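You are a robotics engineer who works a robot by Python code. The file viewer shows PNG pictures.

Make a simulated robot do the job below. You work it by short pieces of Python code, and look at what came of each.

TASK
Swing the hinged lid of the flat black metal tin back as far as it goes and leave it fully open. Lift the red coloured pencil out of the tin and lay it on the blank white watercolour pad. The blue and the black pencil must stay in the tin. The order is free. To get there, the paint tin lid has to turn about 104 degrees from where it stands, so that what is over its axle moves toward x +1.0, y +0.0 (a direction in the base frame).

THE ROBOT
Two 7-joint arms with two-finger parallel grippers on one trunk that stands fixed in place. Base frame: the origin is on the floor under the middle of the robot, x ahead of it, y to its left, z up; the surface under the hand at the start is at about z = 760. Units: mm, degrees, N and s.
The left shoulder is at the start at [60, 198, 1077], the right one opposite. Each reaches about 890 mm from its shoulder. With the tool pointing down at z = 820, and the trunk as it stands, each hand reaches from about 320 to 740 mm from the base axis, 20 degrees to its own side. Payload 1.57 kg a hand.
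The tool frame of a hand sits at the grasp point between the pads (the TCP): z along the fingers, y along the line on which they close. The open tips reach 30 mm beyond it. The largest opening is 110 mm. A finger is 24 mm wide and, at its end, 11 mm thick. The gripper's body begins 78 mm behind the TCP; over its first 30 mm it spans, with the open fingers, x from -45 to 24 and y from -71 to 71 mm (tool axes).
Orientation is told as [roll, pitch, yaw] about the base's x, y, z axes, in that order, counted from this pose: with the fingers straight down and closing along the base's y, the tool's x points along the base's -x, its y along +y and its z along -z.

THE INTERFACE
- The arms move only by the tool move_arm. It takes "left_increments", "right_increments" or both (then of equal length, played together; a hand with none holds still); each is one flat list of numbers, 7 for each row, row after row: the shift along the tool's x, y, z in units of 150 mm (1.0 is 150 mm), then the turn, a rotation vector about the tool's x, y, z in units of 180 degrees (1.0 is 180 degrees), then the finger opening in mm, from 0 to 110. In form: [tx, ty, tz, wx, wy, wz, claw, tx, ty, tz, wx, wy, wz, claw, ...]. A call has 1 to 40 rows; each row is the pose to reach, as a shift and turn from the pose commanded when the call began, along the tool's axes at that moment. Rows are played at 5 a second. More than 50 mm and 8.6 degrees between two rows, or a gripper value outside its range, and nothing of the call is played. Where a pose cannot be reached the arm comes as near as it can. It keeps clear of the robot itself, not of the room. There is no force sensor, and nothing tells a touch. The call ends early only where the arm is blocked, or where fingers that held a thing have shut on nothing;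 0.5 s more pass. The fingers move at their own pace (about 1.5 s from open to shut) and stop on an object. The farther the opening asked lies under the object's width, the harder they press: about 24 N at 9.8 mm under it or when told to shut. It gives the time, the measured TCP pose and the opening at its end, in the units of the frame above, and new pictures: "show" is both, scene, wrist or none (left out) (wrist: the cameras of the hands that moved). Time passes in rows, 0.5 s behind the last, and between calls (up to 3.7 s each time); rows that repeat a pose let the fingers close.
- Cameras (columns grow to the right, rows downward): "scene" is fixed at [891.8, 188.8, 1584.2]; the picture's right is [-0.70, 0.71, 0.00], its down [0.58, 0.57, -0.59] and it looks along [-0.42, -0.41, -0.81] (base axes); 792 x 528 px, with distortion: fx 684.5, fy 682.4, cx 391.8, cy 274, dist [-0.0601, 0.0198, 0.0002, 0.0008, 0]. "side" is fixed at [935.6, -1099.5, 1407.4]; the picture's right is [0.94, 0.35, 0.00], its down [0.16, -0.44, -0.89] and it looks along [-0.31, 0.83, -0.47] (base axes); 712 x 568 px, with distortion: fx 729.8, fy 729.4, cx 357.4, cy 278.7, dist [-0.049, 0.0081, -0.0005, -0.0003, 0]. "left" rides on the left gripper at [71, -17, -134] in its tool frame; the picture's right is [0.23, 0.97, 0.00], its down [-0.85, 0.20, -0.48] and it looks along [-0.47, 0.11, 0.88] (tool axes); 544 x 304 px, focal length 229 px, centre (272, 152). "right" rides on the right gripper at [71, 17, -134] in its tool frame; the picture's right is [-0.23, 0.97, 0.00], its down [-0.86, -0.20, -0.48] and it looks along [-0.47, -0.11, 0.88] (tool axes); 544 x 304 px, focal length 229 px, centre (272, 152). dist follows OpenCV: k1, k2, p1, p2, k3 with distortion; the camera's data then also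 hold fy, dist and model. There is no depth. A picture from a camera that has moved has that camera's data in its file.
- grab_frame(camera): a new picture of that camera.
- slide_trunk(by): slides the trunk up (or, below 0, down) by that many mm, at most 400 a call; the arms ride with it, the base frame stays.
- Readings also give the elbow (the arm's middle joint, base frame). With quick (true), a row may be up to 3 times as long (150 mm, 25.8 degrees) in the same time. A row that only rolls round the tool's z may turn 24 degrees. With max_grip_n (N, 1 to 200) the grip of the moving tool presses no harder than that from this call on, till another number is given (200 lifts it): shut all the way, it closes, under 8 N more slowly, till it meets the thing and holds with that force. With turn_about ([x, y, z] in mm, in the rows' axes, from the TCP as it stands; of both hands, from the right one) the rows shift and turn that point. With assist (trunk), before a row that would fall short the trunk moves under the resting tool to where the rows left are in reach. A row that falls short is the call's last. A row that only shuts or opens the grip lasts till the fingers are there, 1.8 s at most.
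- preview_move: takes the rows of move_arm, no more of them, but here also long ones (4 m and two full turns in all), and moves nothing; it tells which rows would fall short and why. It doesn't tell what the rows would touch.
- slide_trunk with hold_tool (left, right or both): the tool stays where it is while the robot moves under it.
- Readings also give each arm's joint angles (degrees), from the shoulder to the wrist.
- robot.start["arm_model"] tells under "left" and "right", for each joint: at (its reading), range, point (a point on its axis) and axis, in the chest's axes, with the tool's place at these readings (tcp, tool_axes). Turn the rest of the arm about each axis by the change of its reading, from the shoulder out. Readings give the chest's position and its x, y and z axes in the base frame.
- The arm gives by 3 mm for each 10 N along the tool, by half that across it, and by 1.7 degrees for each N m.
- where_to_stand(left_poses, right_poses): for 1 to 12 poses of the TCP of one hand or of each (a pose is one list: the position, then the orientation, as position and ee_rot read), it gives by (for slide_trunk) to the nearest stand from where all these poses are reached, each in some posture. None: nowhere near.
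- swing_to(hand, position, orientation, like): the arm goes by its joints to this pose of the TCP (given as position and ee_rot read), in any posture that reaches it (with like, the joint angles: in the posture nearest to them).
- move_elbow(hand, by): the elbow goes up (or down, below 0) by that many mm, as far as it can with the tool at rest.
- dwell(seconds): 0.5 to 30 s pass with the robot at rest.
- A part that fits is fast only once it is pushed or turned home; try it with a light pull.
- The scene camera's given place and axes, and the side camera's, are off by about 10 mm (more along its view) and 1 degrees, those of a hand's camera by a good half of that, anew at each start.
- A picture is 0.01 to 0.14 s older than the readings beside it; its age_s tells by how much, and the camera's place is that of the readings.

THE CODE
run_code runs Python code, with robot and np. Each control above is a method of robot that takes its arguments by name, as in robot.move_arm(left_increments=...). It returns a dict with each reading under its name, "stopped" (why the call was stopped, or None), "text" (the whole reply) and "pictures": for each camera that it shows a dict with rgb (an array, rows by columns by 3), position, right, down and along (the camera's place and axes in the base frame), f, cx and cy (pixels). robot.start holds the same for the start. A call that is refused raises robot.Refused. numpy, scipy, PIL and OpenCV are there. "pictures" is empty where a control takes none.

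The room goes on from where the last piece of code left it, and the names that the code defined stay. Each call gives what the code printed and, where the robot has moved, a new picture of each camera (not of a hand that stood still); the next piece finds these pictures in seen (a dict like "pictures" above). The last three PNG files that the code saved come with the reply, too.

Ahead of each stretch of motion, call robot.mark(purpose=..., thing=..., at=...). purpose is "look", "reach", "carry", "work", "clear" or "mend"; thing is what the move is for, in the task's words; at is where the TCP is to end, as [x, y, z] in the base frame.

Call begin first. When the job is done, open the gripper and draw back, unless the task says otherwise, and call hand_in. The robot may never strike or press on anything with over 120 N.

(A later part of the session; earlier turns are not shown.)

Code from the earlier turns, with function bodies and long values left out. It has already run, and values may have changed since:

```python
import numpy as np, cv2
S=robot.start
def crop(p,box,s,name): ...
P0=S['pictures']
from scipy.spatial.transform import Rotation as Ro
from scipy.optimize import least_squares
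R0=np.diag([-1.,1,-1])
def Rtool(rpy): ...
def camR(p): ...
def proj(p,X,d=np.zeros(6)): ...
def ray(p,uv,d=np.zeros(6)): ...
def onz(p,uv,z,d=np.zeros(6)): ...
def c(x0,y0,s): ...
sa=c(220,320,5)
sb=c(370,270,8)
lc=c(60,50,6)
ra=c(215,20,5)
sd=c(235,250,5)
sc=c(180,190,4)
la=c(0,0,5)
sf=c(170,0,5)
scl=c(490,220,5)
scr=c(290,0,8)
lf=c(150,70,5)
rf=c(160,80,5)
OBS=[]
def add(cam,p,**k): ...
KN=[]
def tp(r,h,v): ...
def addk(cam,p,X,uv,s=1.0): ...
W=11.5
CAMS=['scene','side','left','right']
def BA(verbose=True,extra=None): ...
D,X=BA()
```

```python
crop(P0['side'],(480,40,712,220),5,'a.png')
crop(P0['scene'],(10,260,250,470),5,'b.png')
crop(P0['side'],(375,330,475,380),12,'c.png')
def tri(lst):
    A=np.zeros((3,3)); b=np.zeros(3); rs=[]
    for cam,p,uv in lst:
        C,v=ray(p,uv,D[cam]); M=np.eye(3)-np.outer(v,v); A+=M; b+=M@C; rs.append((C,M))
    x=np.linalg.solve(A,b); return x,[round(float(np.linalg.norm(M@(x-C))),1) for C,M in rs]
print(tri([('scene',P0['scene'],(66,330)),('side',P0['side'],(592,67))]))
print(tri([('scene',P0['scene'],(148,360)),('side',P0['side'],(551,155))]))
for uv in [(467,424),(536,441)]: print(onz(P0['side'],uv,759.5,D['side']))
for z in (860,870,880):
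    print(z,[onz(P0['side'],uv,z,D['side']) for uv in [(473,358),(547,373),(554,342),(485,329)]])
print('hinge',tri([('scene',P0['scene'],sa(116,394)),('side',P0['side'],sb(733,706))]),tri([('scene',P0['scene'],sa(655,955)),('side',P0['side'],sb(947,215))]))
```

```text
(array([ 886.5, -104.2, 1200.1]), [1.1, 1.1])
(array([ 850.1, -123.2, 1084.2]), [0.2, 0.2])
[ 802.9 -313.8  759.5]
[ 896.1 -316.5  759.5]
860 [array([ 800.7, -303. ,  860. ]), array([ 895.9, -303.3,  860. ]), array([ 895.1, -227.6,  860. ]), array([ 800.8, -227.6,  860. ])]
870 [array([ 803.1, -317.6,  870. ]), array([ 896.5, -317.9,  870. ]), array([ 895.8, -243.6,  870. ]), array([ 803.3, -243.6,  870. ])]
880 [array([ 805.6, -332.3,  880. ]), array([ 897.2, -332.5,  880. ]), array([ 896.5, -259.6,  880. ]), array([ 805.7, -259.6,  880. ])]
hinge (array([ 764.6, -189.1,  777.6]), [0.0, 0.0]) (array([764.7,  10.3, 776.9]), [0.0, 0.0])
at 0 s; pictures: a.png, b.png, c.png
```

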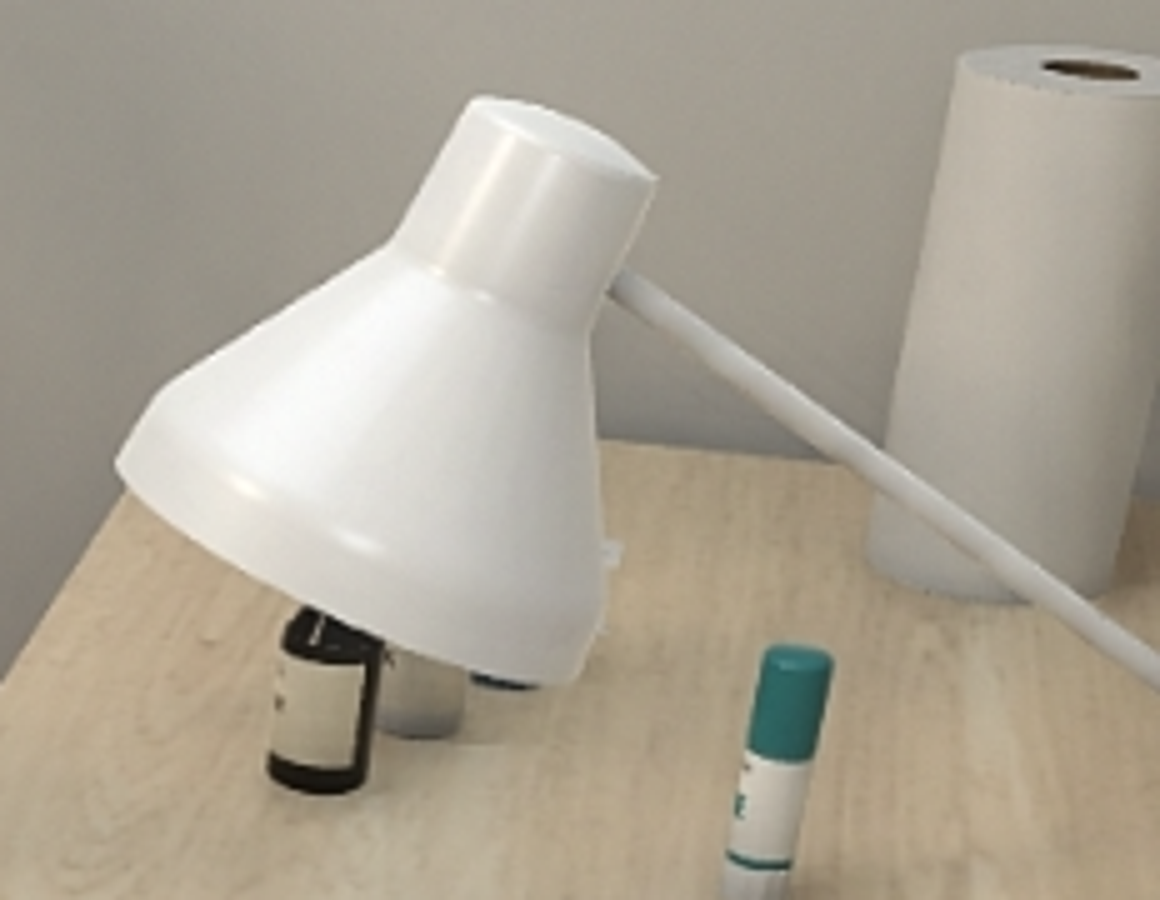

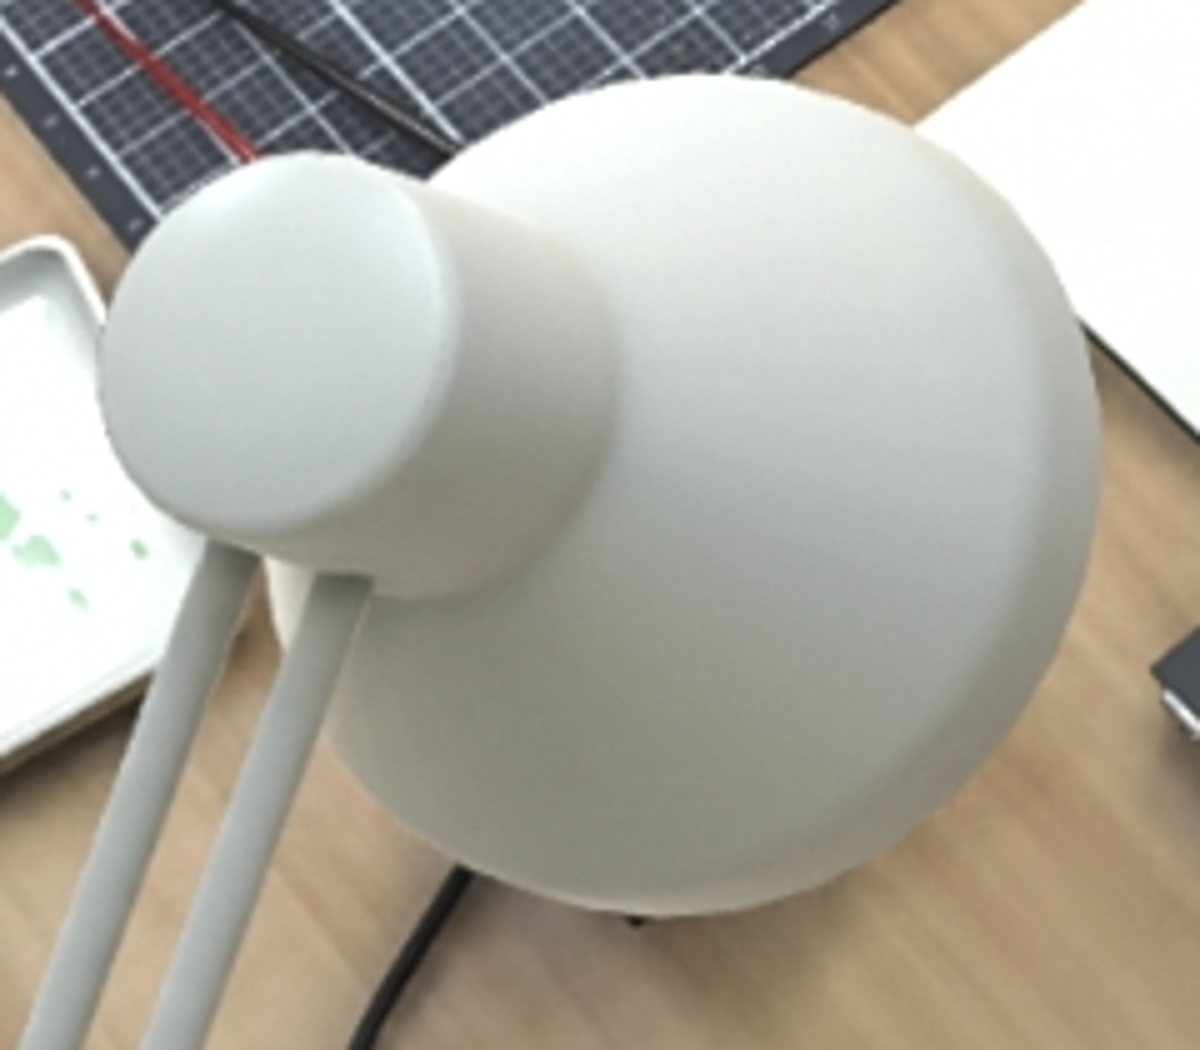

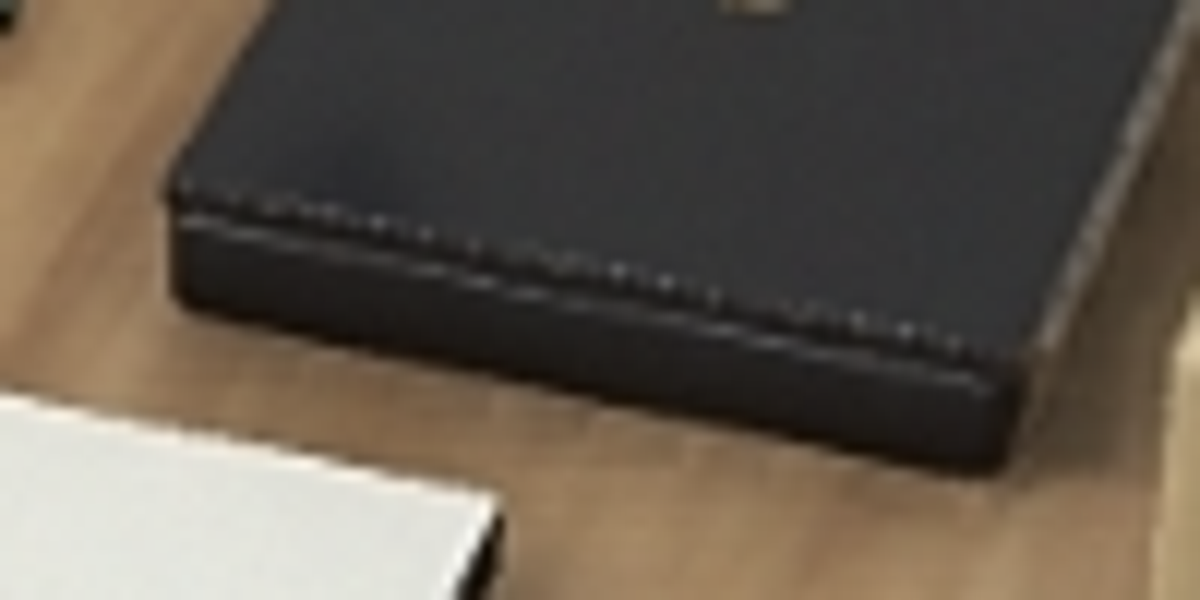

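```python
from scipy.spatial.transform import Slerp
CMD={'p':np.array(S['right_position']),'R':Rtool(S['right_ee_rot']),'w':110.}
def Rh(a,yaw=0):
    a=np.radians(a); R=np.array([[0,-1,0],[-np.cos(a),0,-np.sin(a)],[np.sin(a),0,-np.cos(a)]]).T
    return Ro.from_euler('z',yaw,degrees=True).as_matrix()@R
def rpy(R): return Ro.from_matrix(R@R0.T).as_euler('xyz',degrees=True)
def rows(path,base=None):
    b=base or CMD; out=[]
    for p,R,w in path:
        out+=list(b['R'].T@(p-b['p'])/150)+list(Ro.from_matrix(b['R'].T@R).as_rotvec()/np.pi)+[w]
    return [float(v) for v in out]
def steps(path):
    pp=[(CMD['p'],CMD['R'],0)]+list(path)
    return max(np.linalg.norm(a[0]-b[0]) for a,b in zip(pp,pp[1:])),max(np.degrees(Ro.from_matrix(a[1].T@b[1]).magnitude()) for a,b in zip(pp,pp[1:]))
LOG=[]
def go(path,**k):
    r=robot.move_arm(right_increments=rows(path),**k)
    CMD.update(p=path[-1][0].copy(),R=path[-1][1].copy(),w=path[-1][2]); LOG.append(r)
    print(r['text']); print('cmd',CMD['p'],rpy(CMD['R']),'stopped',r['stopped']); return r
def ease(n,a=0.25):
    t=np.arange(1,n+1)/n; v=1/(1-a)
    return np.where(t<a,v*t*t/(2*a),np.where(t>1-a,1-v*(1-t)**2/(2*a),v*(t-a/2)))
def bez(P,s):
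    P=[np.array(p,float) for p in P]
    while len(P)>1: P=[(1-s)*a+s*b for a,b in zip(P,P[1:])]
    return P[0]
def slerp(A,B,s): return A@Ro.from_rotvec(Ro.from_matrix(A.T@B).as_rotvec()*np.clip(s,0,1)).as_matrix()
WH=30.; AL=55.
def hook(E,a=AL,w=WH):
    R=Rh(a); return (np.array(E,float)-R@np.array([0,w/2,30]),R,w)
pre=hook([626,-90,786])
path1=[(bez([CMD['p'],[500,-150,930],pre[0]],s),slerp(CMD['R'],pre[1],s),110+(WH-110)*min(1,s*1.3)) for s in ease(18)]
print(pre[0],rpy(pre[1]),steps(path1))
H=np.array([764.6,-90,777.])
def arcE(th,r): t=np.radians(th); return H+np.array([-r*np.cos(t),0,r*np.sin(t)])
test=path1+[hook([650,-90,771])]+[hook(arcE(t,113)) for t in range(0,105,13)]
test+=[(np.array([690,-90,860.]),Rh(10),30),(np.array([700,-90,792.]),Rh(0),30),(np.array([730,-90,792.]),Rh(0),30)]
print(robot.preview_move(right_increments=rows(test))['text'])
```

```text
[610.  -90.  815.5] [-55.   0.  90.] (np.float64(29.596831819535254), np.float64(7.581673191519602))
right hand would fall short: row 31 (row 31: joint 5, 6 at its end (1 is at the shoulder); short by 32.0 mm and 0.0 degrees; no clear posture reaches the last pose from here; it does with the tool turned by [0.0, -30.0, 0.0] degrees about the base axes; with assist the robot looks for a place from which the rows are in reach)
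at 0 s; pictures: scene, side
```

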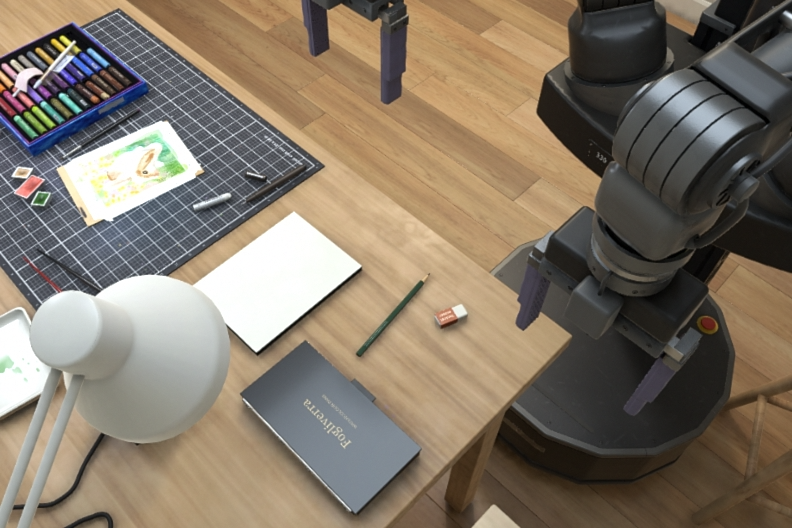

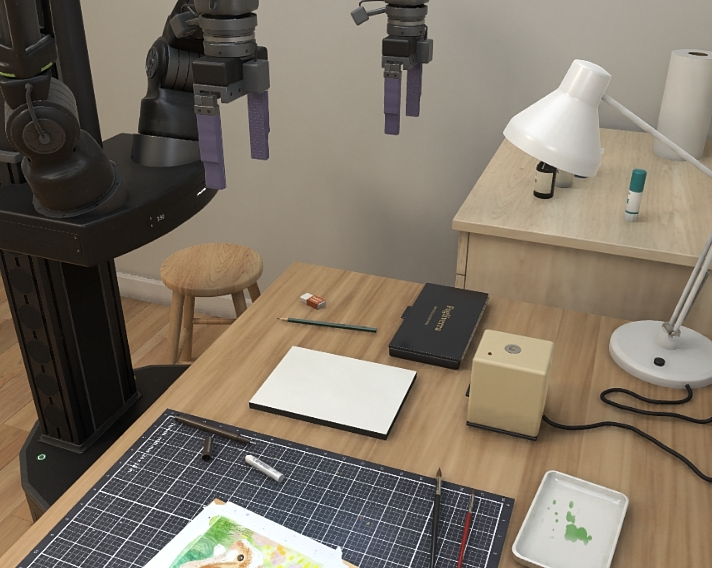

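```python
robot.mark(purpose='reach',thing='tab of the hinged lid of the black metal tin',at=[float(v) for v in pre[0]])
r1=go(path1,show='none')
```

```text
time: 5.1
left_position: [569.8, 119.3, 1061.5]
left_ee_rot: [-0.1, 0.1, -0.1]
left_gripper_width: 110.1
left_joint angles: [-35.0, 35.3, -28.7, 72.4, -3.6, 79.4, 11.1]
left_elbow: [238.5, 182.7, 1331.3]
right_position: [609.5, -89.2, 815.7]
right_ee_rot: [-55.0, 0.2, 90.0]
right_gripper_width: 30.0
right_joint angles: [-77.2, 105.8, -71.6, 120.0, -21.0, -39.8, 7.8]
right_elbow: [158.6, 96.5, 1086.0]
right joints allow a turn about the tool's z of: [360.0, -10.0]
trunk travel left (down, up): [-525.0, 65.0]
chest position: [1.8, 1.3, 1077.7]
chest axes: [[1.0, 0.0, -0.0018], [0.0, 1.0, -0.0006], [0.0018, 0.0006, 1.0]]
cmd [610.  -90.  815.5] [-55.   0.  90.] stopped None
at 5 s; pictures: scene, right, side
```

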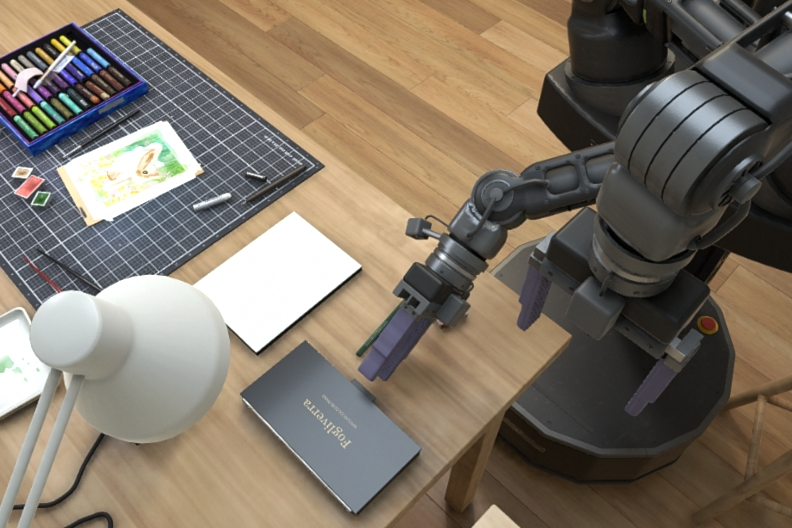

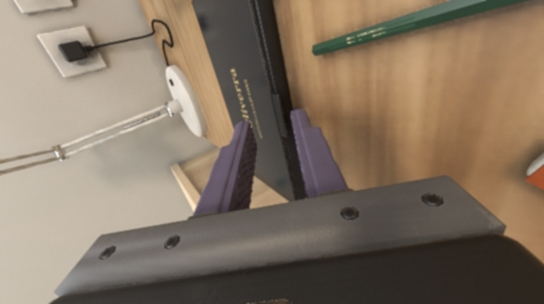

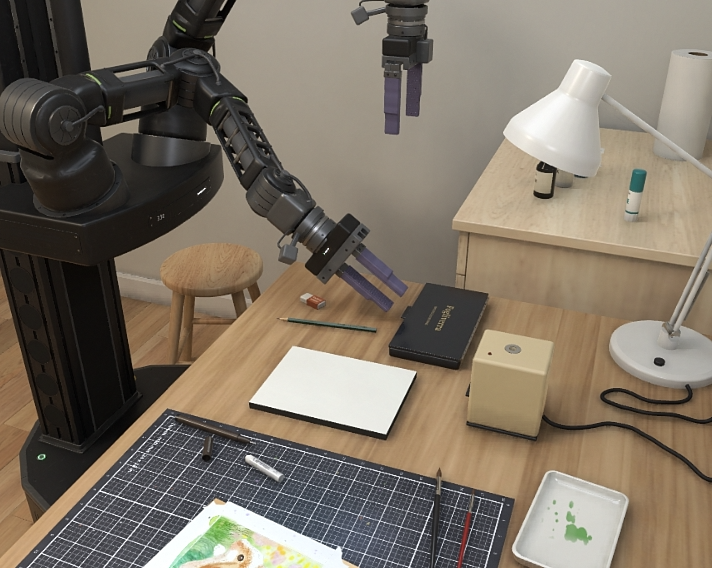

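```python
P1=dict(seen)
print({k:v for k,v in P1['right'].items() if k!='rgb'})
crop(P1['right'],(220,30,340,170),8,'a.png')
crop(P1['side'],(360,265,440,345),12,'b.png')
crop(P1['scene'],(335,335,415,415),12,'c.png')
for n in ['Tr','Tl','end','Lnl']: print(n,(proj(P1['right'],X[n],D['right'])-(220,30))*8)
for v in ([W,15,30],[-W,15,30],[W,-15,30],[-W,-15,30]):
    Y=tp(r1,'right',v); print(v,Y,(proj(P1['right'],Y,D['right'])-(220,30))*8,(proj(P1['side'],Y,D['side'])-(360,265))*12,(proj(P1['scene'],Y,D['scene'])-(335,335))*12)
```

```text
{'position': array([ 489.3, -159.6,  879.7]), 'right': array([-0.6,  0.2, -0.8]), 'down': array([-0.3,  0.9,  0.4]), 'along': array([ 0.8,  0.5, -0.4]), 'f': 229.2, 'cx': 272.0, 'cy': 152.0, 'age_s': 0.03}
Tr [477.4 495.9]
Tl [551.6 846.6]
end [796.7 127.6]
Lnl [ 629.2 1411.8]
[11.5, 15, 30] [ 625.5 -100.8  786.2] [553.7 634.9] [380.2 522.6] [419.  429.7]
[-11.5, 15, 30] [625.5 -77.8 786.2] [597.8 856.8] [431.3 444.4] [570.  567.1]
[11.5, -15, 30] [ 642.7 -100.7  810.8] [237.1 704.2] [505.7 388.8] [297.7 426.8]
[-11.5, -15, 30] [642.7 -77.7 810.7] [299.5 918.1] [555.5 311.6] [452.3 568.6]
at 5 s; pictures: a.png, b.png, c.png
```

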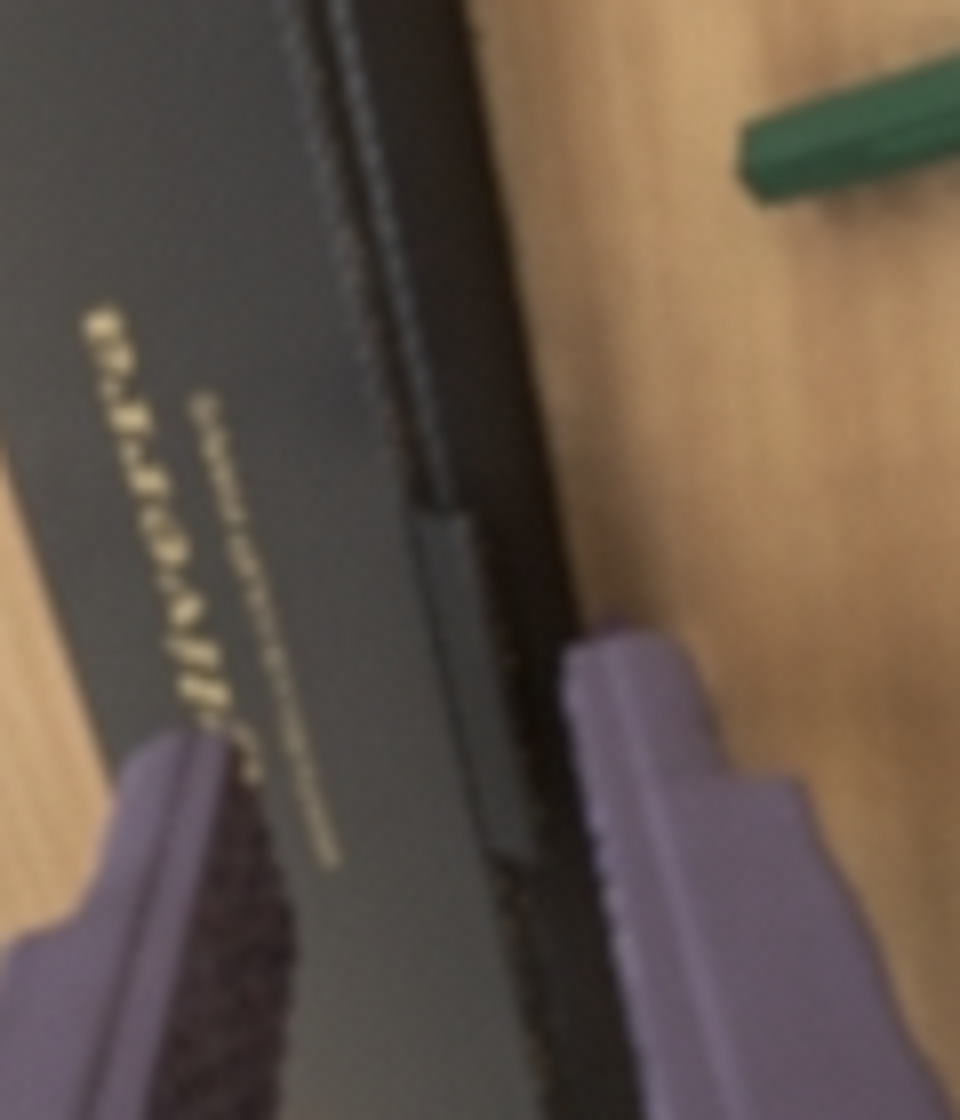

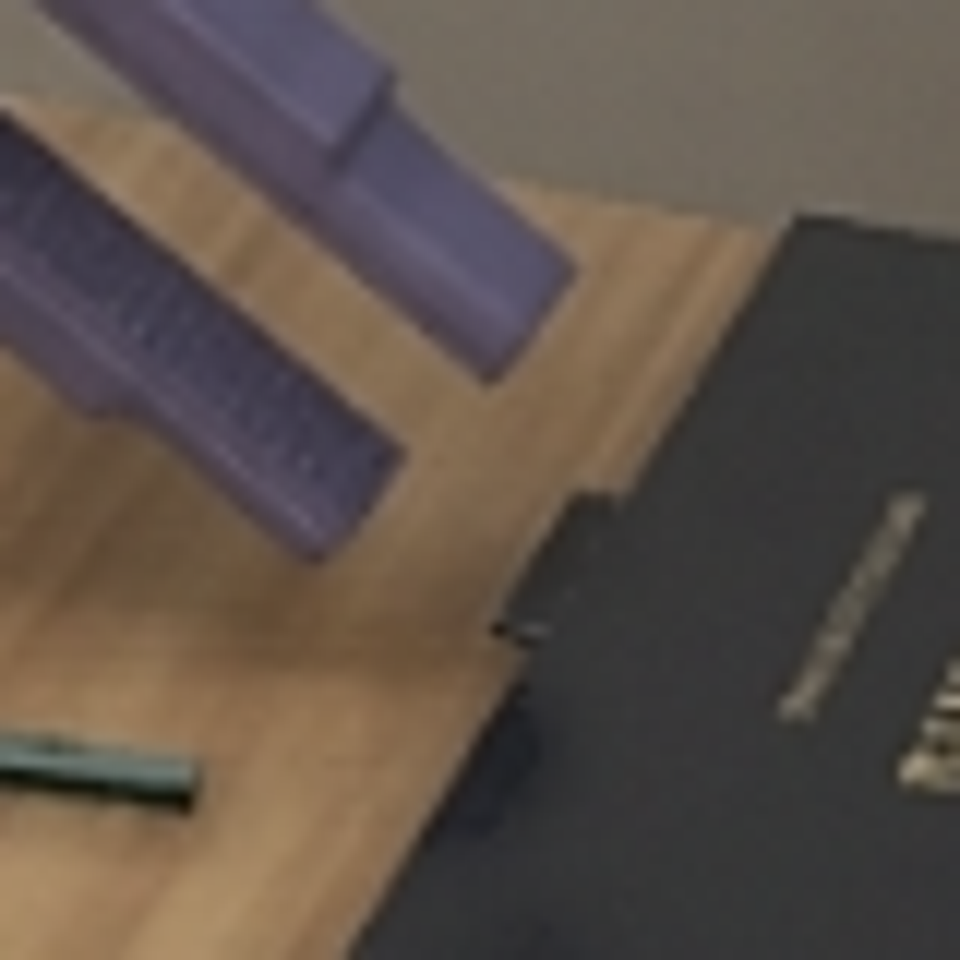

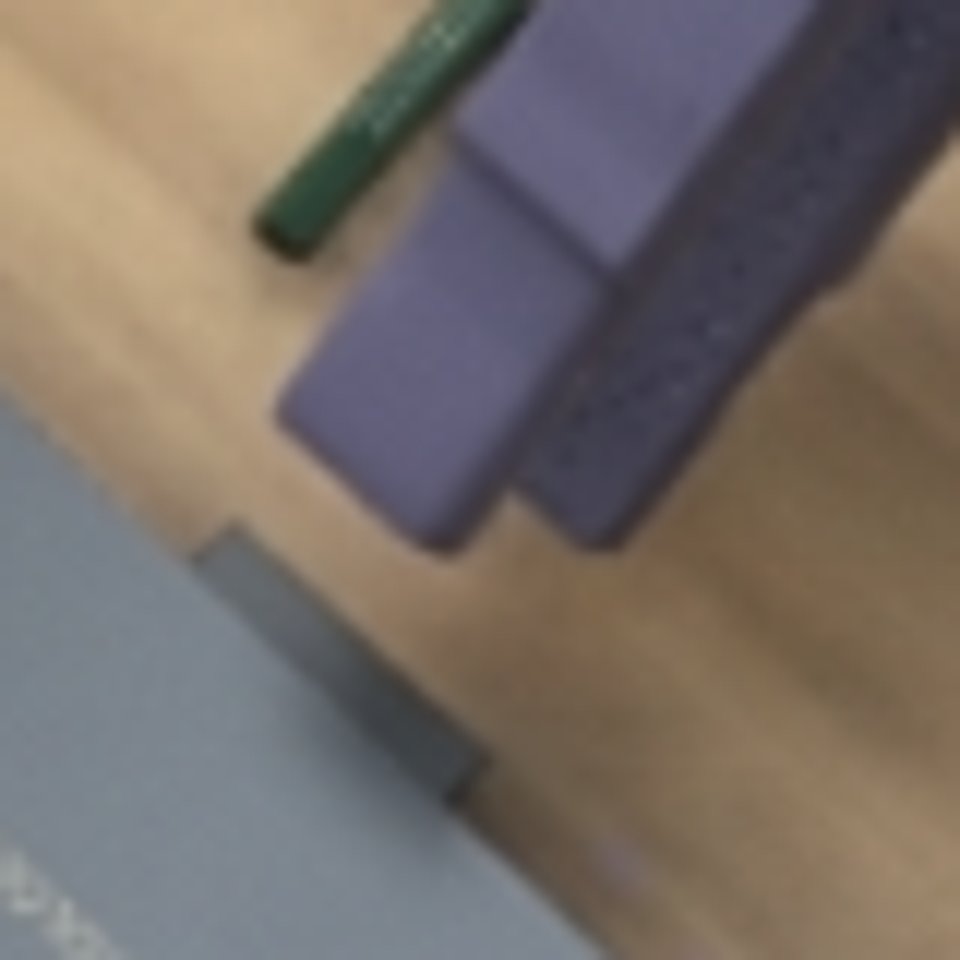

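```python
wa=c(220,30,8); wb=c(360,265,12); wc=c(335,335,12)
add('right',P1['right'],Tr=wa(472,514),Tl=wa(541,860),end=wa(748,165))
FK=[]
def addf(cam,p,r,h,sx,sy,uv,s=0.7,out=0): FK.append((cam,p,r,h,sx,sy,out,np.array(uv),s))
addf('scene',P0['scene'],S,'right',-1,-1,scr(203,455)); addf('scene',P0['scene'],S,'right',1,-1,scr(316,390)); addf('scene',P0['scene'],S,'right',-1,1,scr(728,808))
addf('scene',P0['scene'],S,'left',-1,-1,scl(167,553)); addf('scene',P0['scene'],S,'left',1,-1,scl(241,482)); addf('scene',P0['scene'],S,'left',-1,1,scl(666,945))
addf('side',P0['side'],S,'right',1,1,sf(407,794)); addf('side',P0['side'],S,'right',-1,1,sf(484,800))
addf('side',P0['side'],S,'left',1,1,sf(1180,579)); addf('side',P0['side'],S,'left',-1,1,sf(1241,584))
addf('left',P0['left'],S,'left',1,-1,lf(191,112),1); addf('left',P0['left'],S,'left',1,1,lf(999,290),1); addf('left',P0['left'],S,'left',-1,1,lf(940,425),1);addf('left',P0['left'],S,'left',-1,-1,lf(187,255),1.5)
addf('right',P0['right'],S,'right',1,-1,rf(192,257),1); addf('right',P0['right'],S,'right',-1,-1,rf(248,388),1); addf('right',P0['right'],S,'right',1,1,rf(932,99),1); addf('right',P0['right'],S,'right',-1,1,rf(940,243),1)
addf('right',P1['right'],r1,'right',1,1,wa(563,652),1); addf('right',P1['right'],r1,'right',1,-1,wa(235,728),1); addf('right',P1['right'],r1,'right',-1,-1,wa(297,920),1.5)
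addf('side',P1['side'],r1,'right',-1,1,wb(409,455),.5); addf('side',P1['side'],r1,'right',1,1,wb(358,528),.7); addf('side',P1['side'],r1,'right',1,-1,wb(490,388),.5)
addf('scene',P1['scene'],r1,'right',-1,1,wc(585,550),.7); addf('scene',P1['scene'],r1,'right',-1,-1,wc(458,553),.7)
def BA2():
    names=sorted({o[2] for o in OBS}); X0=[]
    for n in names:
        o=[o for o in OBS if o[2]==n][0]; X0.append(X[n] if n in X else onz(o[1],o[3],775))
    views=list({id(o[1]) for o in OBS if o[0] in('left','right')}); reads=list({(id(f[2]),f[3]) for f in FK})
    N=24+3*len(names)
    def unpack(x):
        return ({c_:x[6*i:6*i+6] for i,c_ in enumerate(CAMS)},{n:x[24+3*i:27+3*i] for i,n in enumerate(names)},x[N:N+3],
          {v:x[N+3+6*i:N+9+6*i] for i,v in enumerate(views)},{v:x[N+3+6*len(views)+3*i:][:3] for i,v in enumerate(reads)})
    def fres(D,F,V,Q,f):
        cam,p,r,h,sx,sy,out,uv,s=f
        Y=tp(r,h,[sx*(11.5+F[0]),sy*(r[h+'_gripper_width']/2+F[1]+out),30+F[2]])+Q[(id(r),h)]
        return proj(p,Y,D[cam]+V.get(id(p),0))-uv
    def res(x):
        D,X,F,V,Q=unpack(x); r=[]
        for cam,p,n,uv in OBS: r+=list((proj(p,X[n],D[cam]+V.get(id(p),0))-uv)/(0.5 if n!='end' else 1.2))
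        for f in FK: r+=list(fres(D,F,V,Q,f)/f[-1])
        for c_ in CAMS:
            k=1 if c_ in('scene','side') else 0.55
            r+=list(D[c_]/(k*np.array([7,7,12,.7,.7,.7])))
        for g in (['Lnr','Lnl','Lfl','Lfr'],['Pnr','Pnl','Pfl','Pfr'],['Tr','Tl'],['tc','Bnr','Bfr']):
            for a in g[1:]: r.append((X[a][2]-X[g[0]][2])/0.3)
        r+=list((X['Bnr']-X['Pnr'])[:2]/.3)+list((X['Bfr']-X['Pfr'])[:2]/.3)
        r.append((X['tc'][2]-760)/5); r+=list(F/[1,1,3])
        for v in V.values(): r+=list(v/[.7,.7,.7,.1,.1,.1])
        for v in Q.values(): r+=list(v/.6)
        return np.array(r)
    s=least_squares(res,np.r_[np.zeros(24),np.ravel(X0),np.zeros(3+6*len(views)+3*len(reads))])
    D,X_,F,V,Q=unpack(s.x); Ds,Xs,Fs,_,_=unpack(np.sqrt(np.diag(np.linalg.inv(s.jac.T@s.jac))))
    print('cost',2*s.cost,len(s.fun)-len(s.x),'F',F,Fs,'Q',list(Q.values()))
    for k in D: print(k,np.round(D[k],2).tolist())
    for k in X_: print(k,X_[k],Xs[k])
    for cam,p,n,uv in OBS:
        e=proj(p,X_[n],D[cam]+V.get(id(p),0))-uv
        if np.abs(e).max()>0.8: print('res',cam,n,e)
    for f in FK: print(f[0],fres(D,F,V,Q,f),end=';')
    return D,X_,F,V
D,X,F,V=BA2()
```

```text
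cost 51.271906228003395 111 F [-0.2  1.  -2.6] [0.2 0.2 1.1] Q [array([-0.1, -0.1,  0. ]), array([-0.2,  0.2,  0.2]), array([-0.2, -0. , -0.2])]
scene [-1.45, 9.51, -6.94, -1.05, 0.51, -0.71]
side [1.04, 1.22, 8.36, -0.53, 0.13, -0.02]
left [1.14, 2.89, 14.0, -0.39, 0.05, 0.21]
right [-1.68, 1.93, 2.07, -0.52, 0.13, -0.13]
Bfr [ 711.2 -383.2  761.3] [1.1 1.2 1.3]
Bnr [ 511.  -386.4  761.3] [1.1 1.  1.3]
Lfl [763.3  17.8 781.5] [1.  0.8 1. ]
Lfr [ 764.2 -195.5  781.5] [1.  0.9 1. ]
Lnl [652.6  18.  781.5] [0.9 0.7 1. ]
Lnr [ 652.5 -196.7  781.5] [0.9 0.8 1. ]
Pfl [ 708.4 -232.7  771.5] [1.  0.8 1.1]
Pfr [ 711.2 -383.3  771.6] [1.1 1.2 1.1]
Pnl [ 508.7 -236.6  771.7] [1.  0.8 1.1]
Pnr [ 511.1 -386.4  771.7] [1.1 1.  1.1]
Tl [644.5 -69.9 780.3] [0.9 0.6 0.9]
Tr [ 644.4 -109.1  780.3] [0.9 0.6 0.9]
end [ 612.6 -137.1  766.6] [1.2 0.8 1.4]
tc [379.8  49.7 761.3] [1.3 1.1 1.3]
tip [ 443.7 -161.3  765. ] [1.  0.9 1.4]
res side end [ 0.4 -1. ]
res right Lfr [0.1 0.9]
scene [-0.1 -0.2];scene [-0.2 -0.3];scene [ 0.2 -0. ];scene [-0.2  0.2];scene [-0.1 -0.2];scene [0.1 0.2];side [ 0.4 -0.5];side [-0.5  0.1];side [ 0.  -0.2];side [-0.3  0.1];left [ 0.5 -0.4];left [-0.5 -0.4];left [-0.2 -0.4];left [-0.4  2.5];right [1.  0.6];right [ 0.1 -0.9];right [-0.6  0.5];right [-0.1  0.1];right [ 0.8 -0.3];right [-0.3 -0.6];right [-0.3  1.4];side [ 0.1 -0.2];side [0.1 0.1];side [ 0.2 -0.1];scene [-0.1  0.1];scene [ 0.1 -0. ];
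at 5 s; pictures: none, as the robot has not moved
```

```python
E0=np.array([626,-90,786.]); E1=np.array([652.6,-90,772.])
path2=[hook(bez([E0,[634,-90,771.5],[642,-90,772],E1],s)) for s in ease(6)]
H=np.array([765.,-90,779.])
def lidpt(th,r,off=-0.7):
    t=np.radians(th); return H+r*np.array([-np.cos(t),0,np.sin(t)])+off*np.array([np.sin(t),0,np.cos(t)])
def lidpose(th,a=AL):
    R=Rh(a)
    if th<=90-a: p=lidpt(th,120.5)-R@np.array([0,WH/2,20.0])
    else: p=lidpt(th,113.0)-R@np.array([0,WH/2,27.5])
    return (p,R,WH)
print(path2[-1][0],lidpose(0)[0],lidpose(35)[0],lidpose(35.01)[0],lidpose(104)[0])
test=path2+[lidpose(t) for t in np.linspace(0,104,18)]+[(np.array([690,-90,870.]),Rh(15),30),(np.array([700,-90,792.]),Rh(5),30)]
pv=robot.preview_move(right_increments=rows(test)); print(pv['text'])
pv=robot.preview_move(right_increments=rows(test[:-2])); print({k:v for k,v in pv.items() if k!='pictures'})
```

```text
[636.6 -90.  801.5] [636.7 -90.  802.1] [658.1 -90.  871.3] [658.1 -90.  871.3] [777.7 -90.  916.9]
every row is in reach
{'stopped': None, 'text': 'every row is in reach', 'every row is in reach': ''}
at 5 s; pictures: scene, side
```

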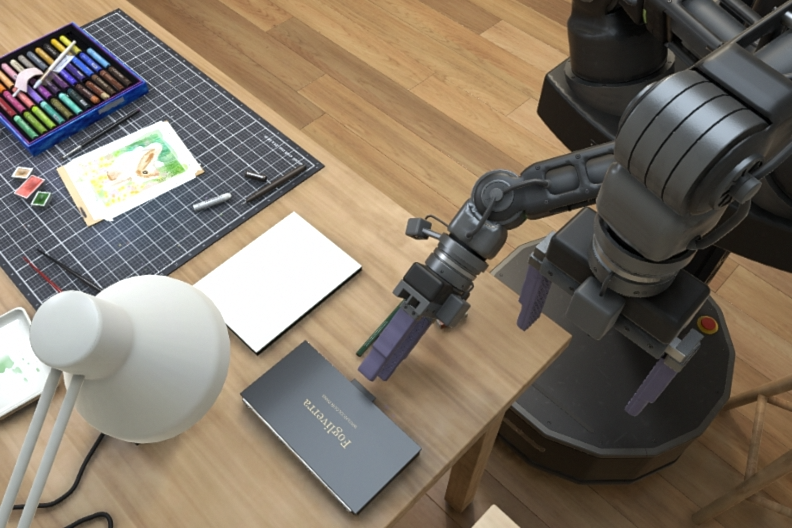

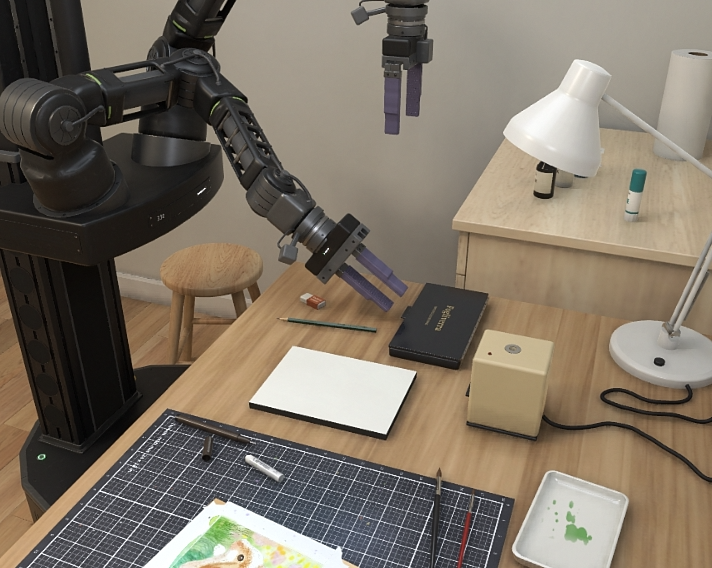

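```python
robot.mark(purpose='reach',thing='tab of the hinged lid of the black metal tin',at=[float(v) for v in path2[-1][0]])
r2=go(path2,show='both')
P2={k:robot.grab_frame(camera=k)['pictures'][k] for k in('scene','side','right')}
crop(P2['right'],(220,30,340,170),8,'a.png')
crop(P2['side'],(360,265,440,345),12,'b.png')
crop(P2['scene'],(335,335,415,415),12,'c.png')
```

```text
time: 6.5
left_position: [569.9, 119.3, 1061.1]
left_ee_rot: [-0.1, 0.1, -0.1]
left_gripper_width: 110.1
left_joint angles: [-34.9, 35.4, -28.7, 72.9, -3.6, 78.9, 11.1]
left_elbow: [235.4, 184.4, 1336.2]
right_position: [637.4, -90.1, 802.1]
right_ee_rot: [-54.8, 0.2, 90.0]
right_gripper_width: 30.0
right_joint angles: [-70.3, 102.2, -69.5, 113.3, -17.9, -36.4, -0.3]
right_elbow: [192.1, 82.8, 1101.4]
right joints allow a turn about the tool's z of: [360.0, -30.0]
trunk travel left (down, up): [-525.0, 65.0]
chest position: [1.7, -0.4, 1079.8]
chest axes: [[1.0, 0.0, -0.002], [0.0, 1.0, -0.0006], [0.002, 0.0006, 1.0]]
cmd [636.6 -90.  801.5] [-55.   0.  90.] stopped None
at 7 s; pictures: scene, right, side, a.png, b.png, c.png
```

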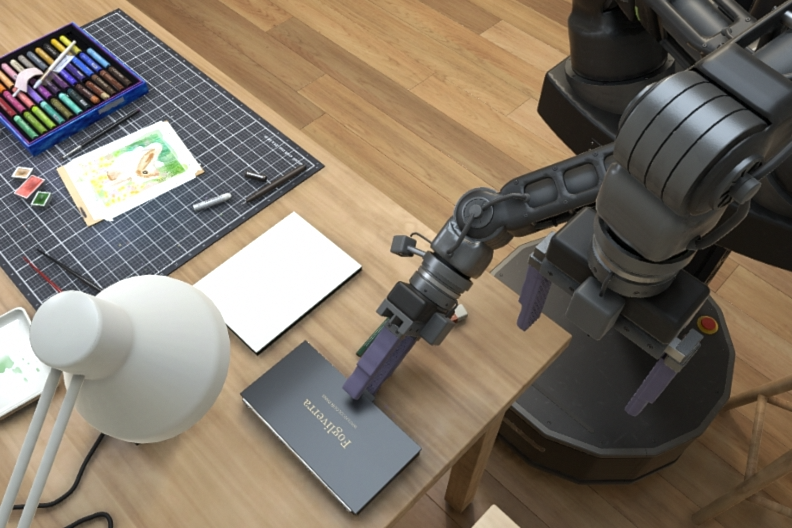

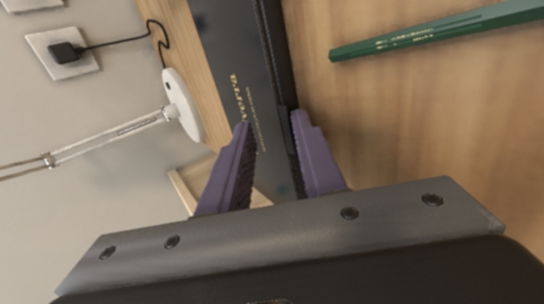

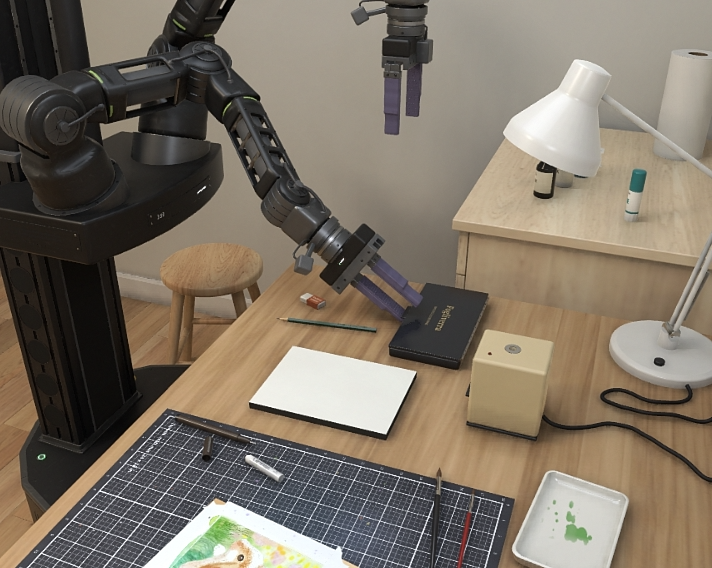

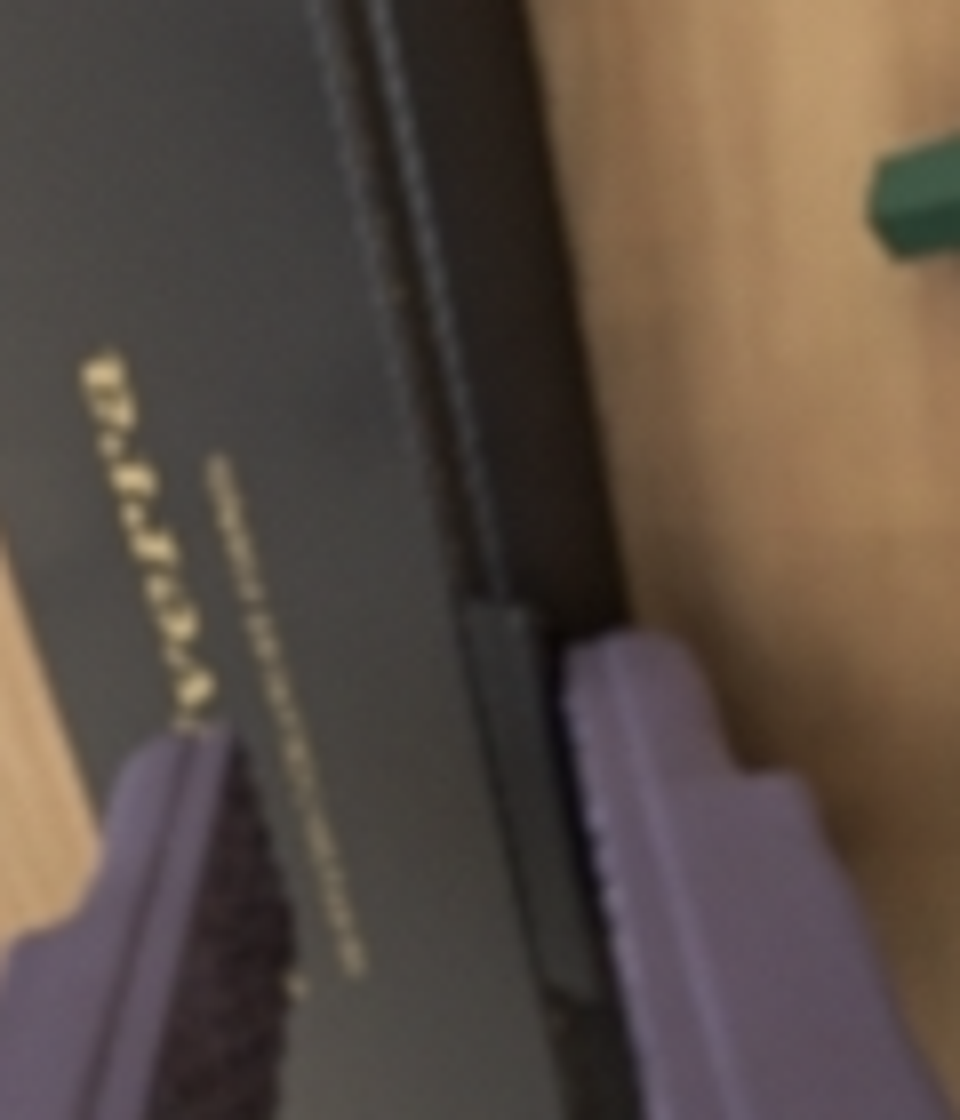

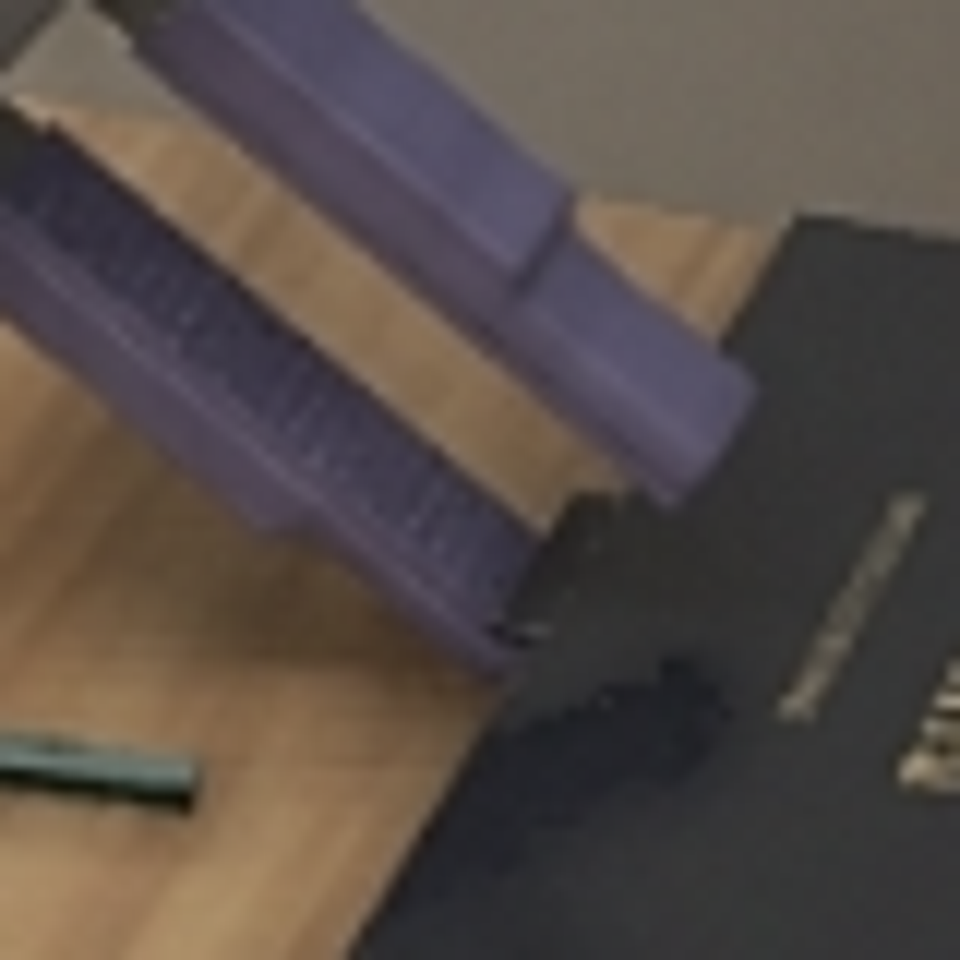

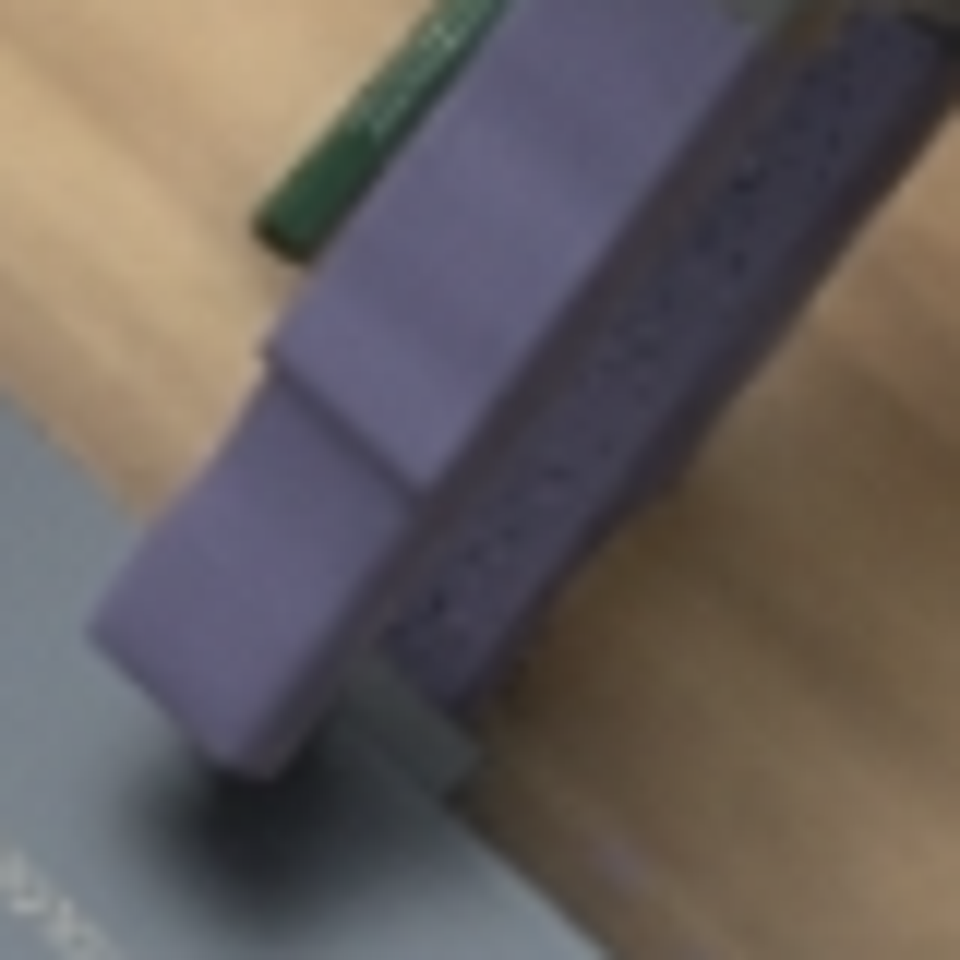

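```python
path3=[lidpose(t) for t in 16*ease(5)]
robot.mark(purpose='work',thing='hinged lid of the black metal tin',at=[float(v) for v in path3[-1][0]])
r3=go(path3,show='none')
def grab(): return {k:robot.grab_frame(camera=k)['pictures'][k] for k in('scene','side','right')}
P3=grab()
crop(P3['right'],(200,0,400,200),5,'a.png')
crop(P3['side'],(370,250,510,385),8,'b.png')
crop(P3['scene'],(220,320,440,528),5,'c.png')
```

```text
time: 7.8
left_position: [569.8, 119.3, 1061.5]
left_ee_rot: [-0.1, 0.1, -0.1]
left_gripper_width: 110.1
left_joint angles: [-34.9, 35.4, -28.7, 72.9, -3.6, 79.0, 11.1]
left_elbow: [235.4, 184.4, 1336.2]
right_position: [640.6, -89.9, 835.6]
right_ee_rot: [-54.8, 0.2, 90.0]
right_gripper_width: 30.4
right_joint angles: [-70.9, 96.2, -71.5, 114.7, -23.8, -35.3, -0.2]
right_elbow: [193.5, 78.7, 1133.1]
right joints allow a turn about the tool's z of: [360.0, -50.0]
trunk travel left (down, up): [-525.0, 65.0]
chest position: [1.5, -0.4, 1079.8]
chest axes: [[1.0, 0.0, -0.0019], [0.0, 1.0, -0.0006], [0.0019, 0.0006, 1.0]]
cmd [641.2 -90.  835.3] [-55.   0.  90.] stopped None
at 8 s; pictures: scene, right, side, a.png, b.png, c.png
```

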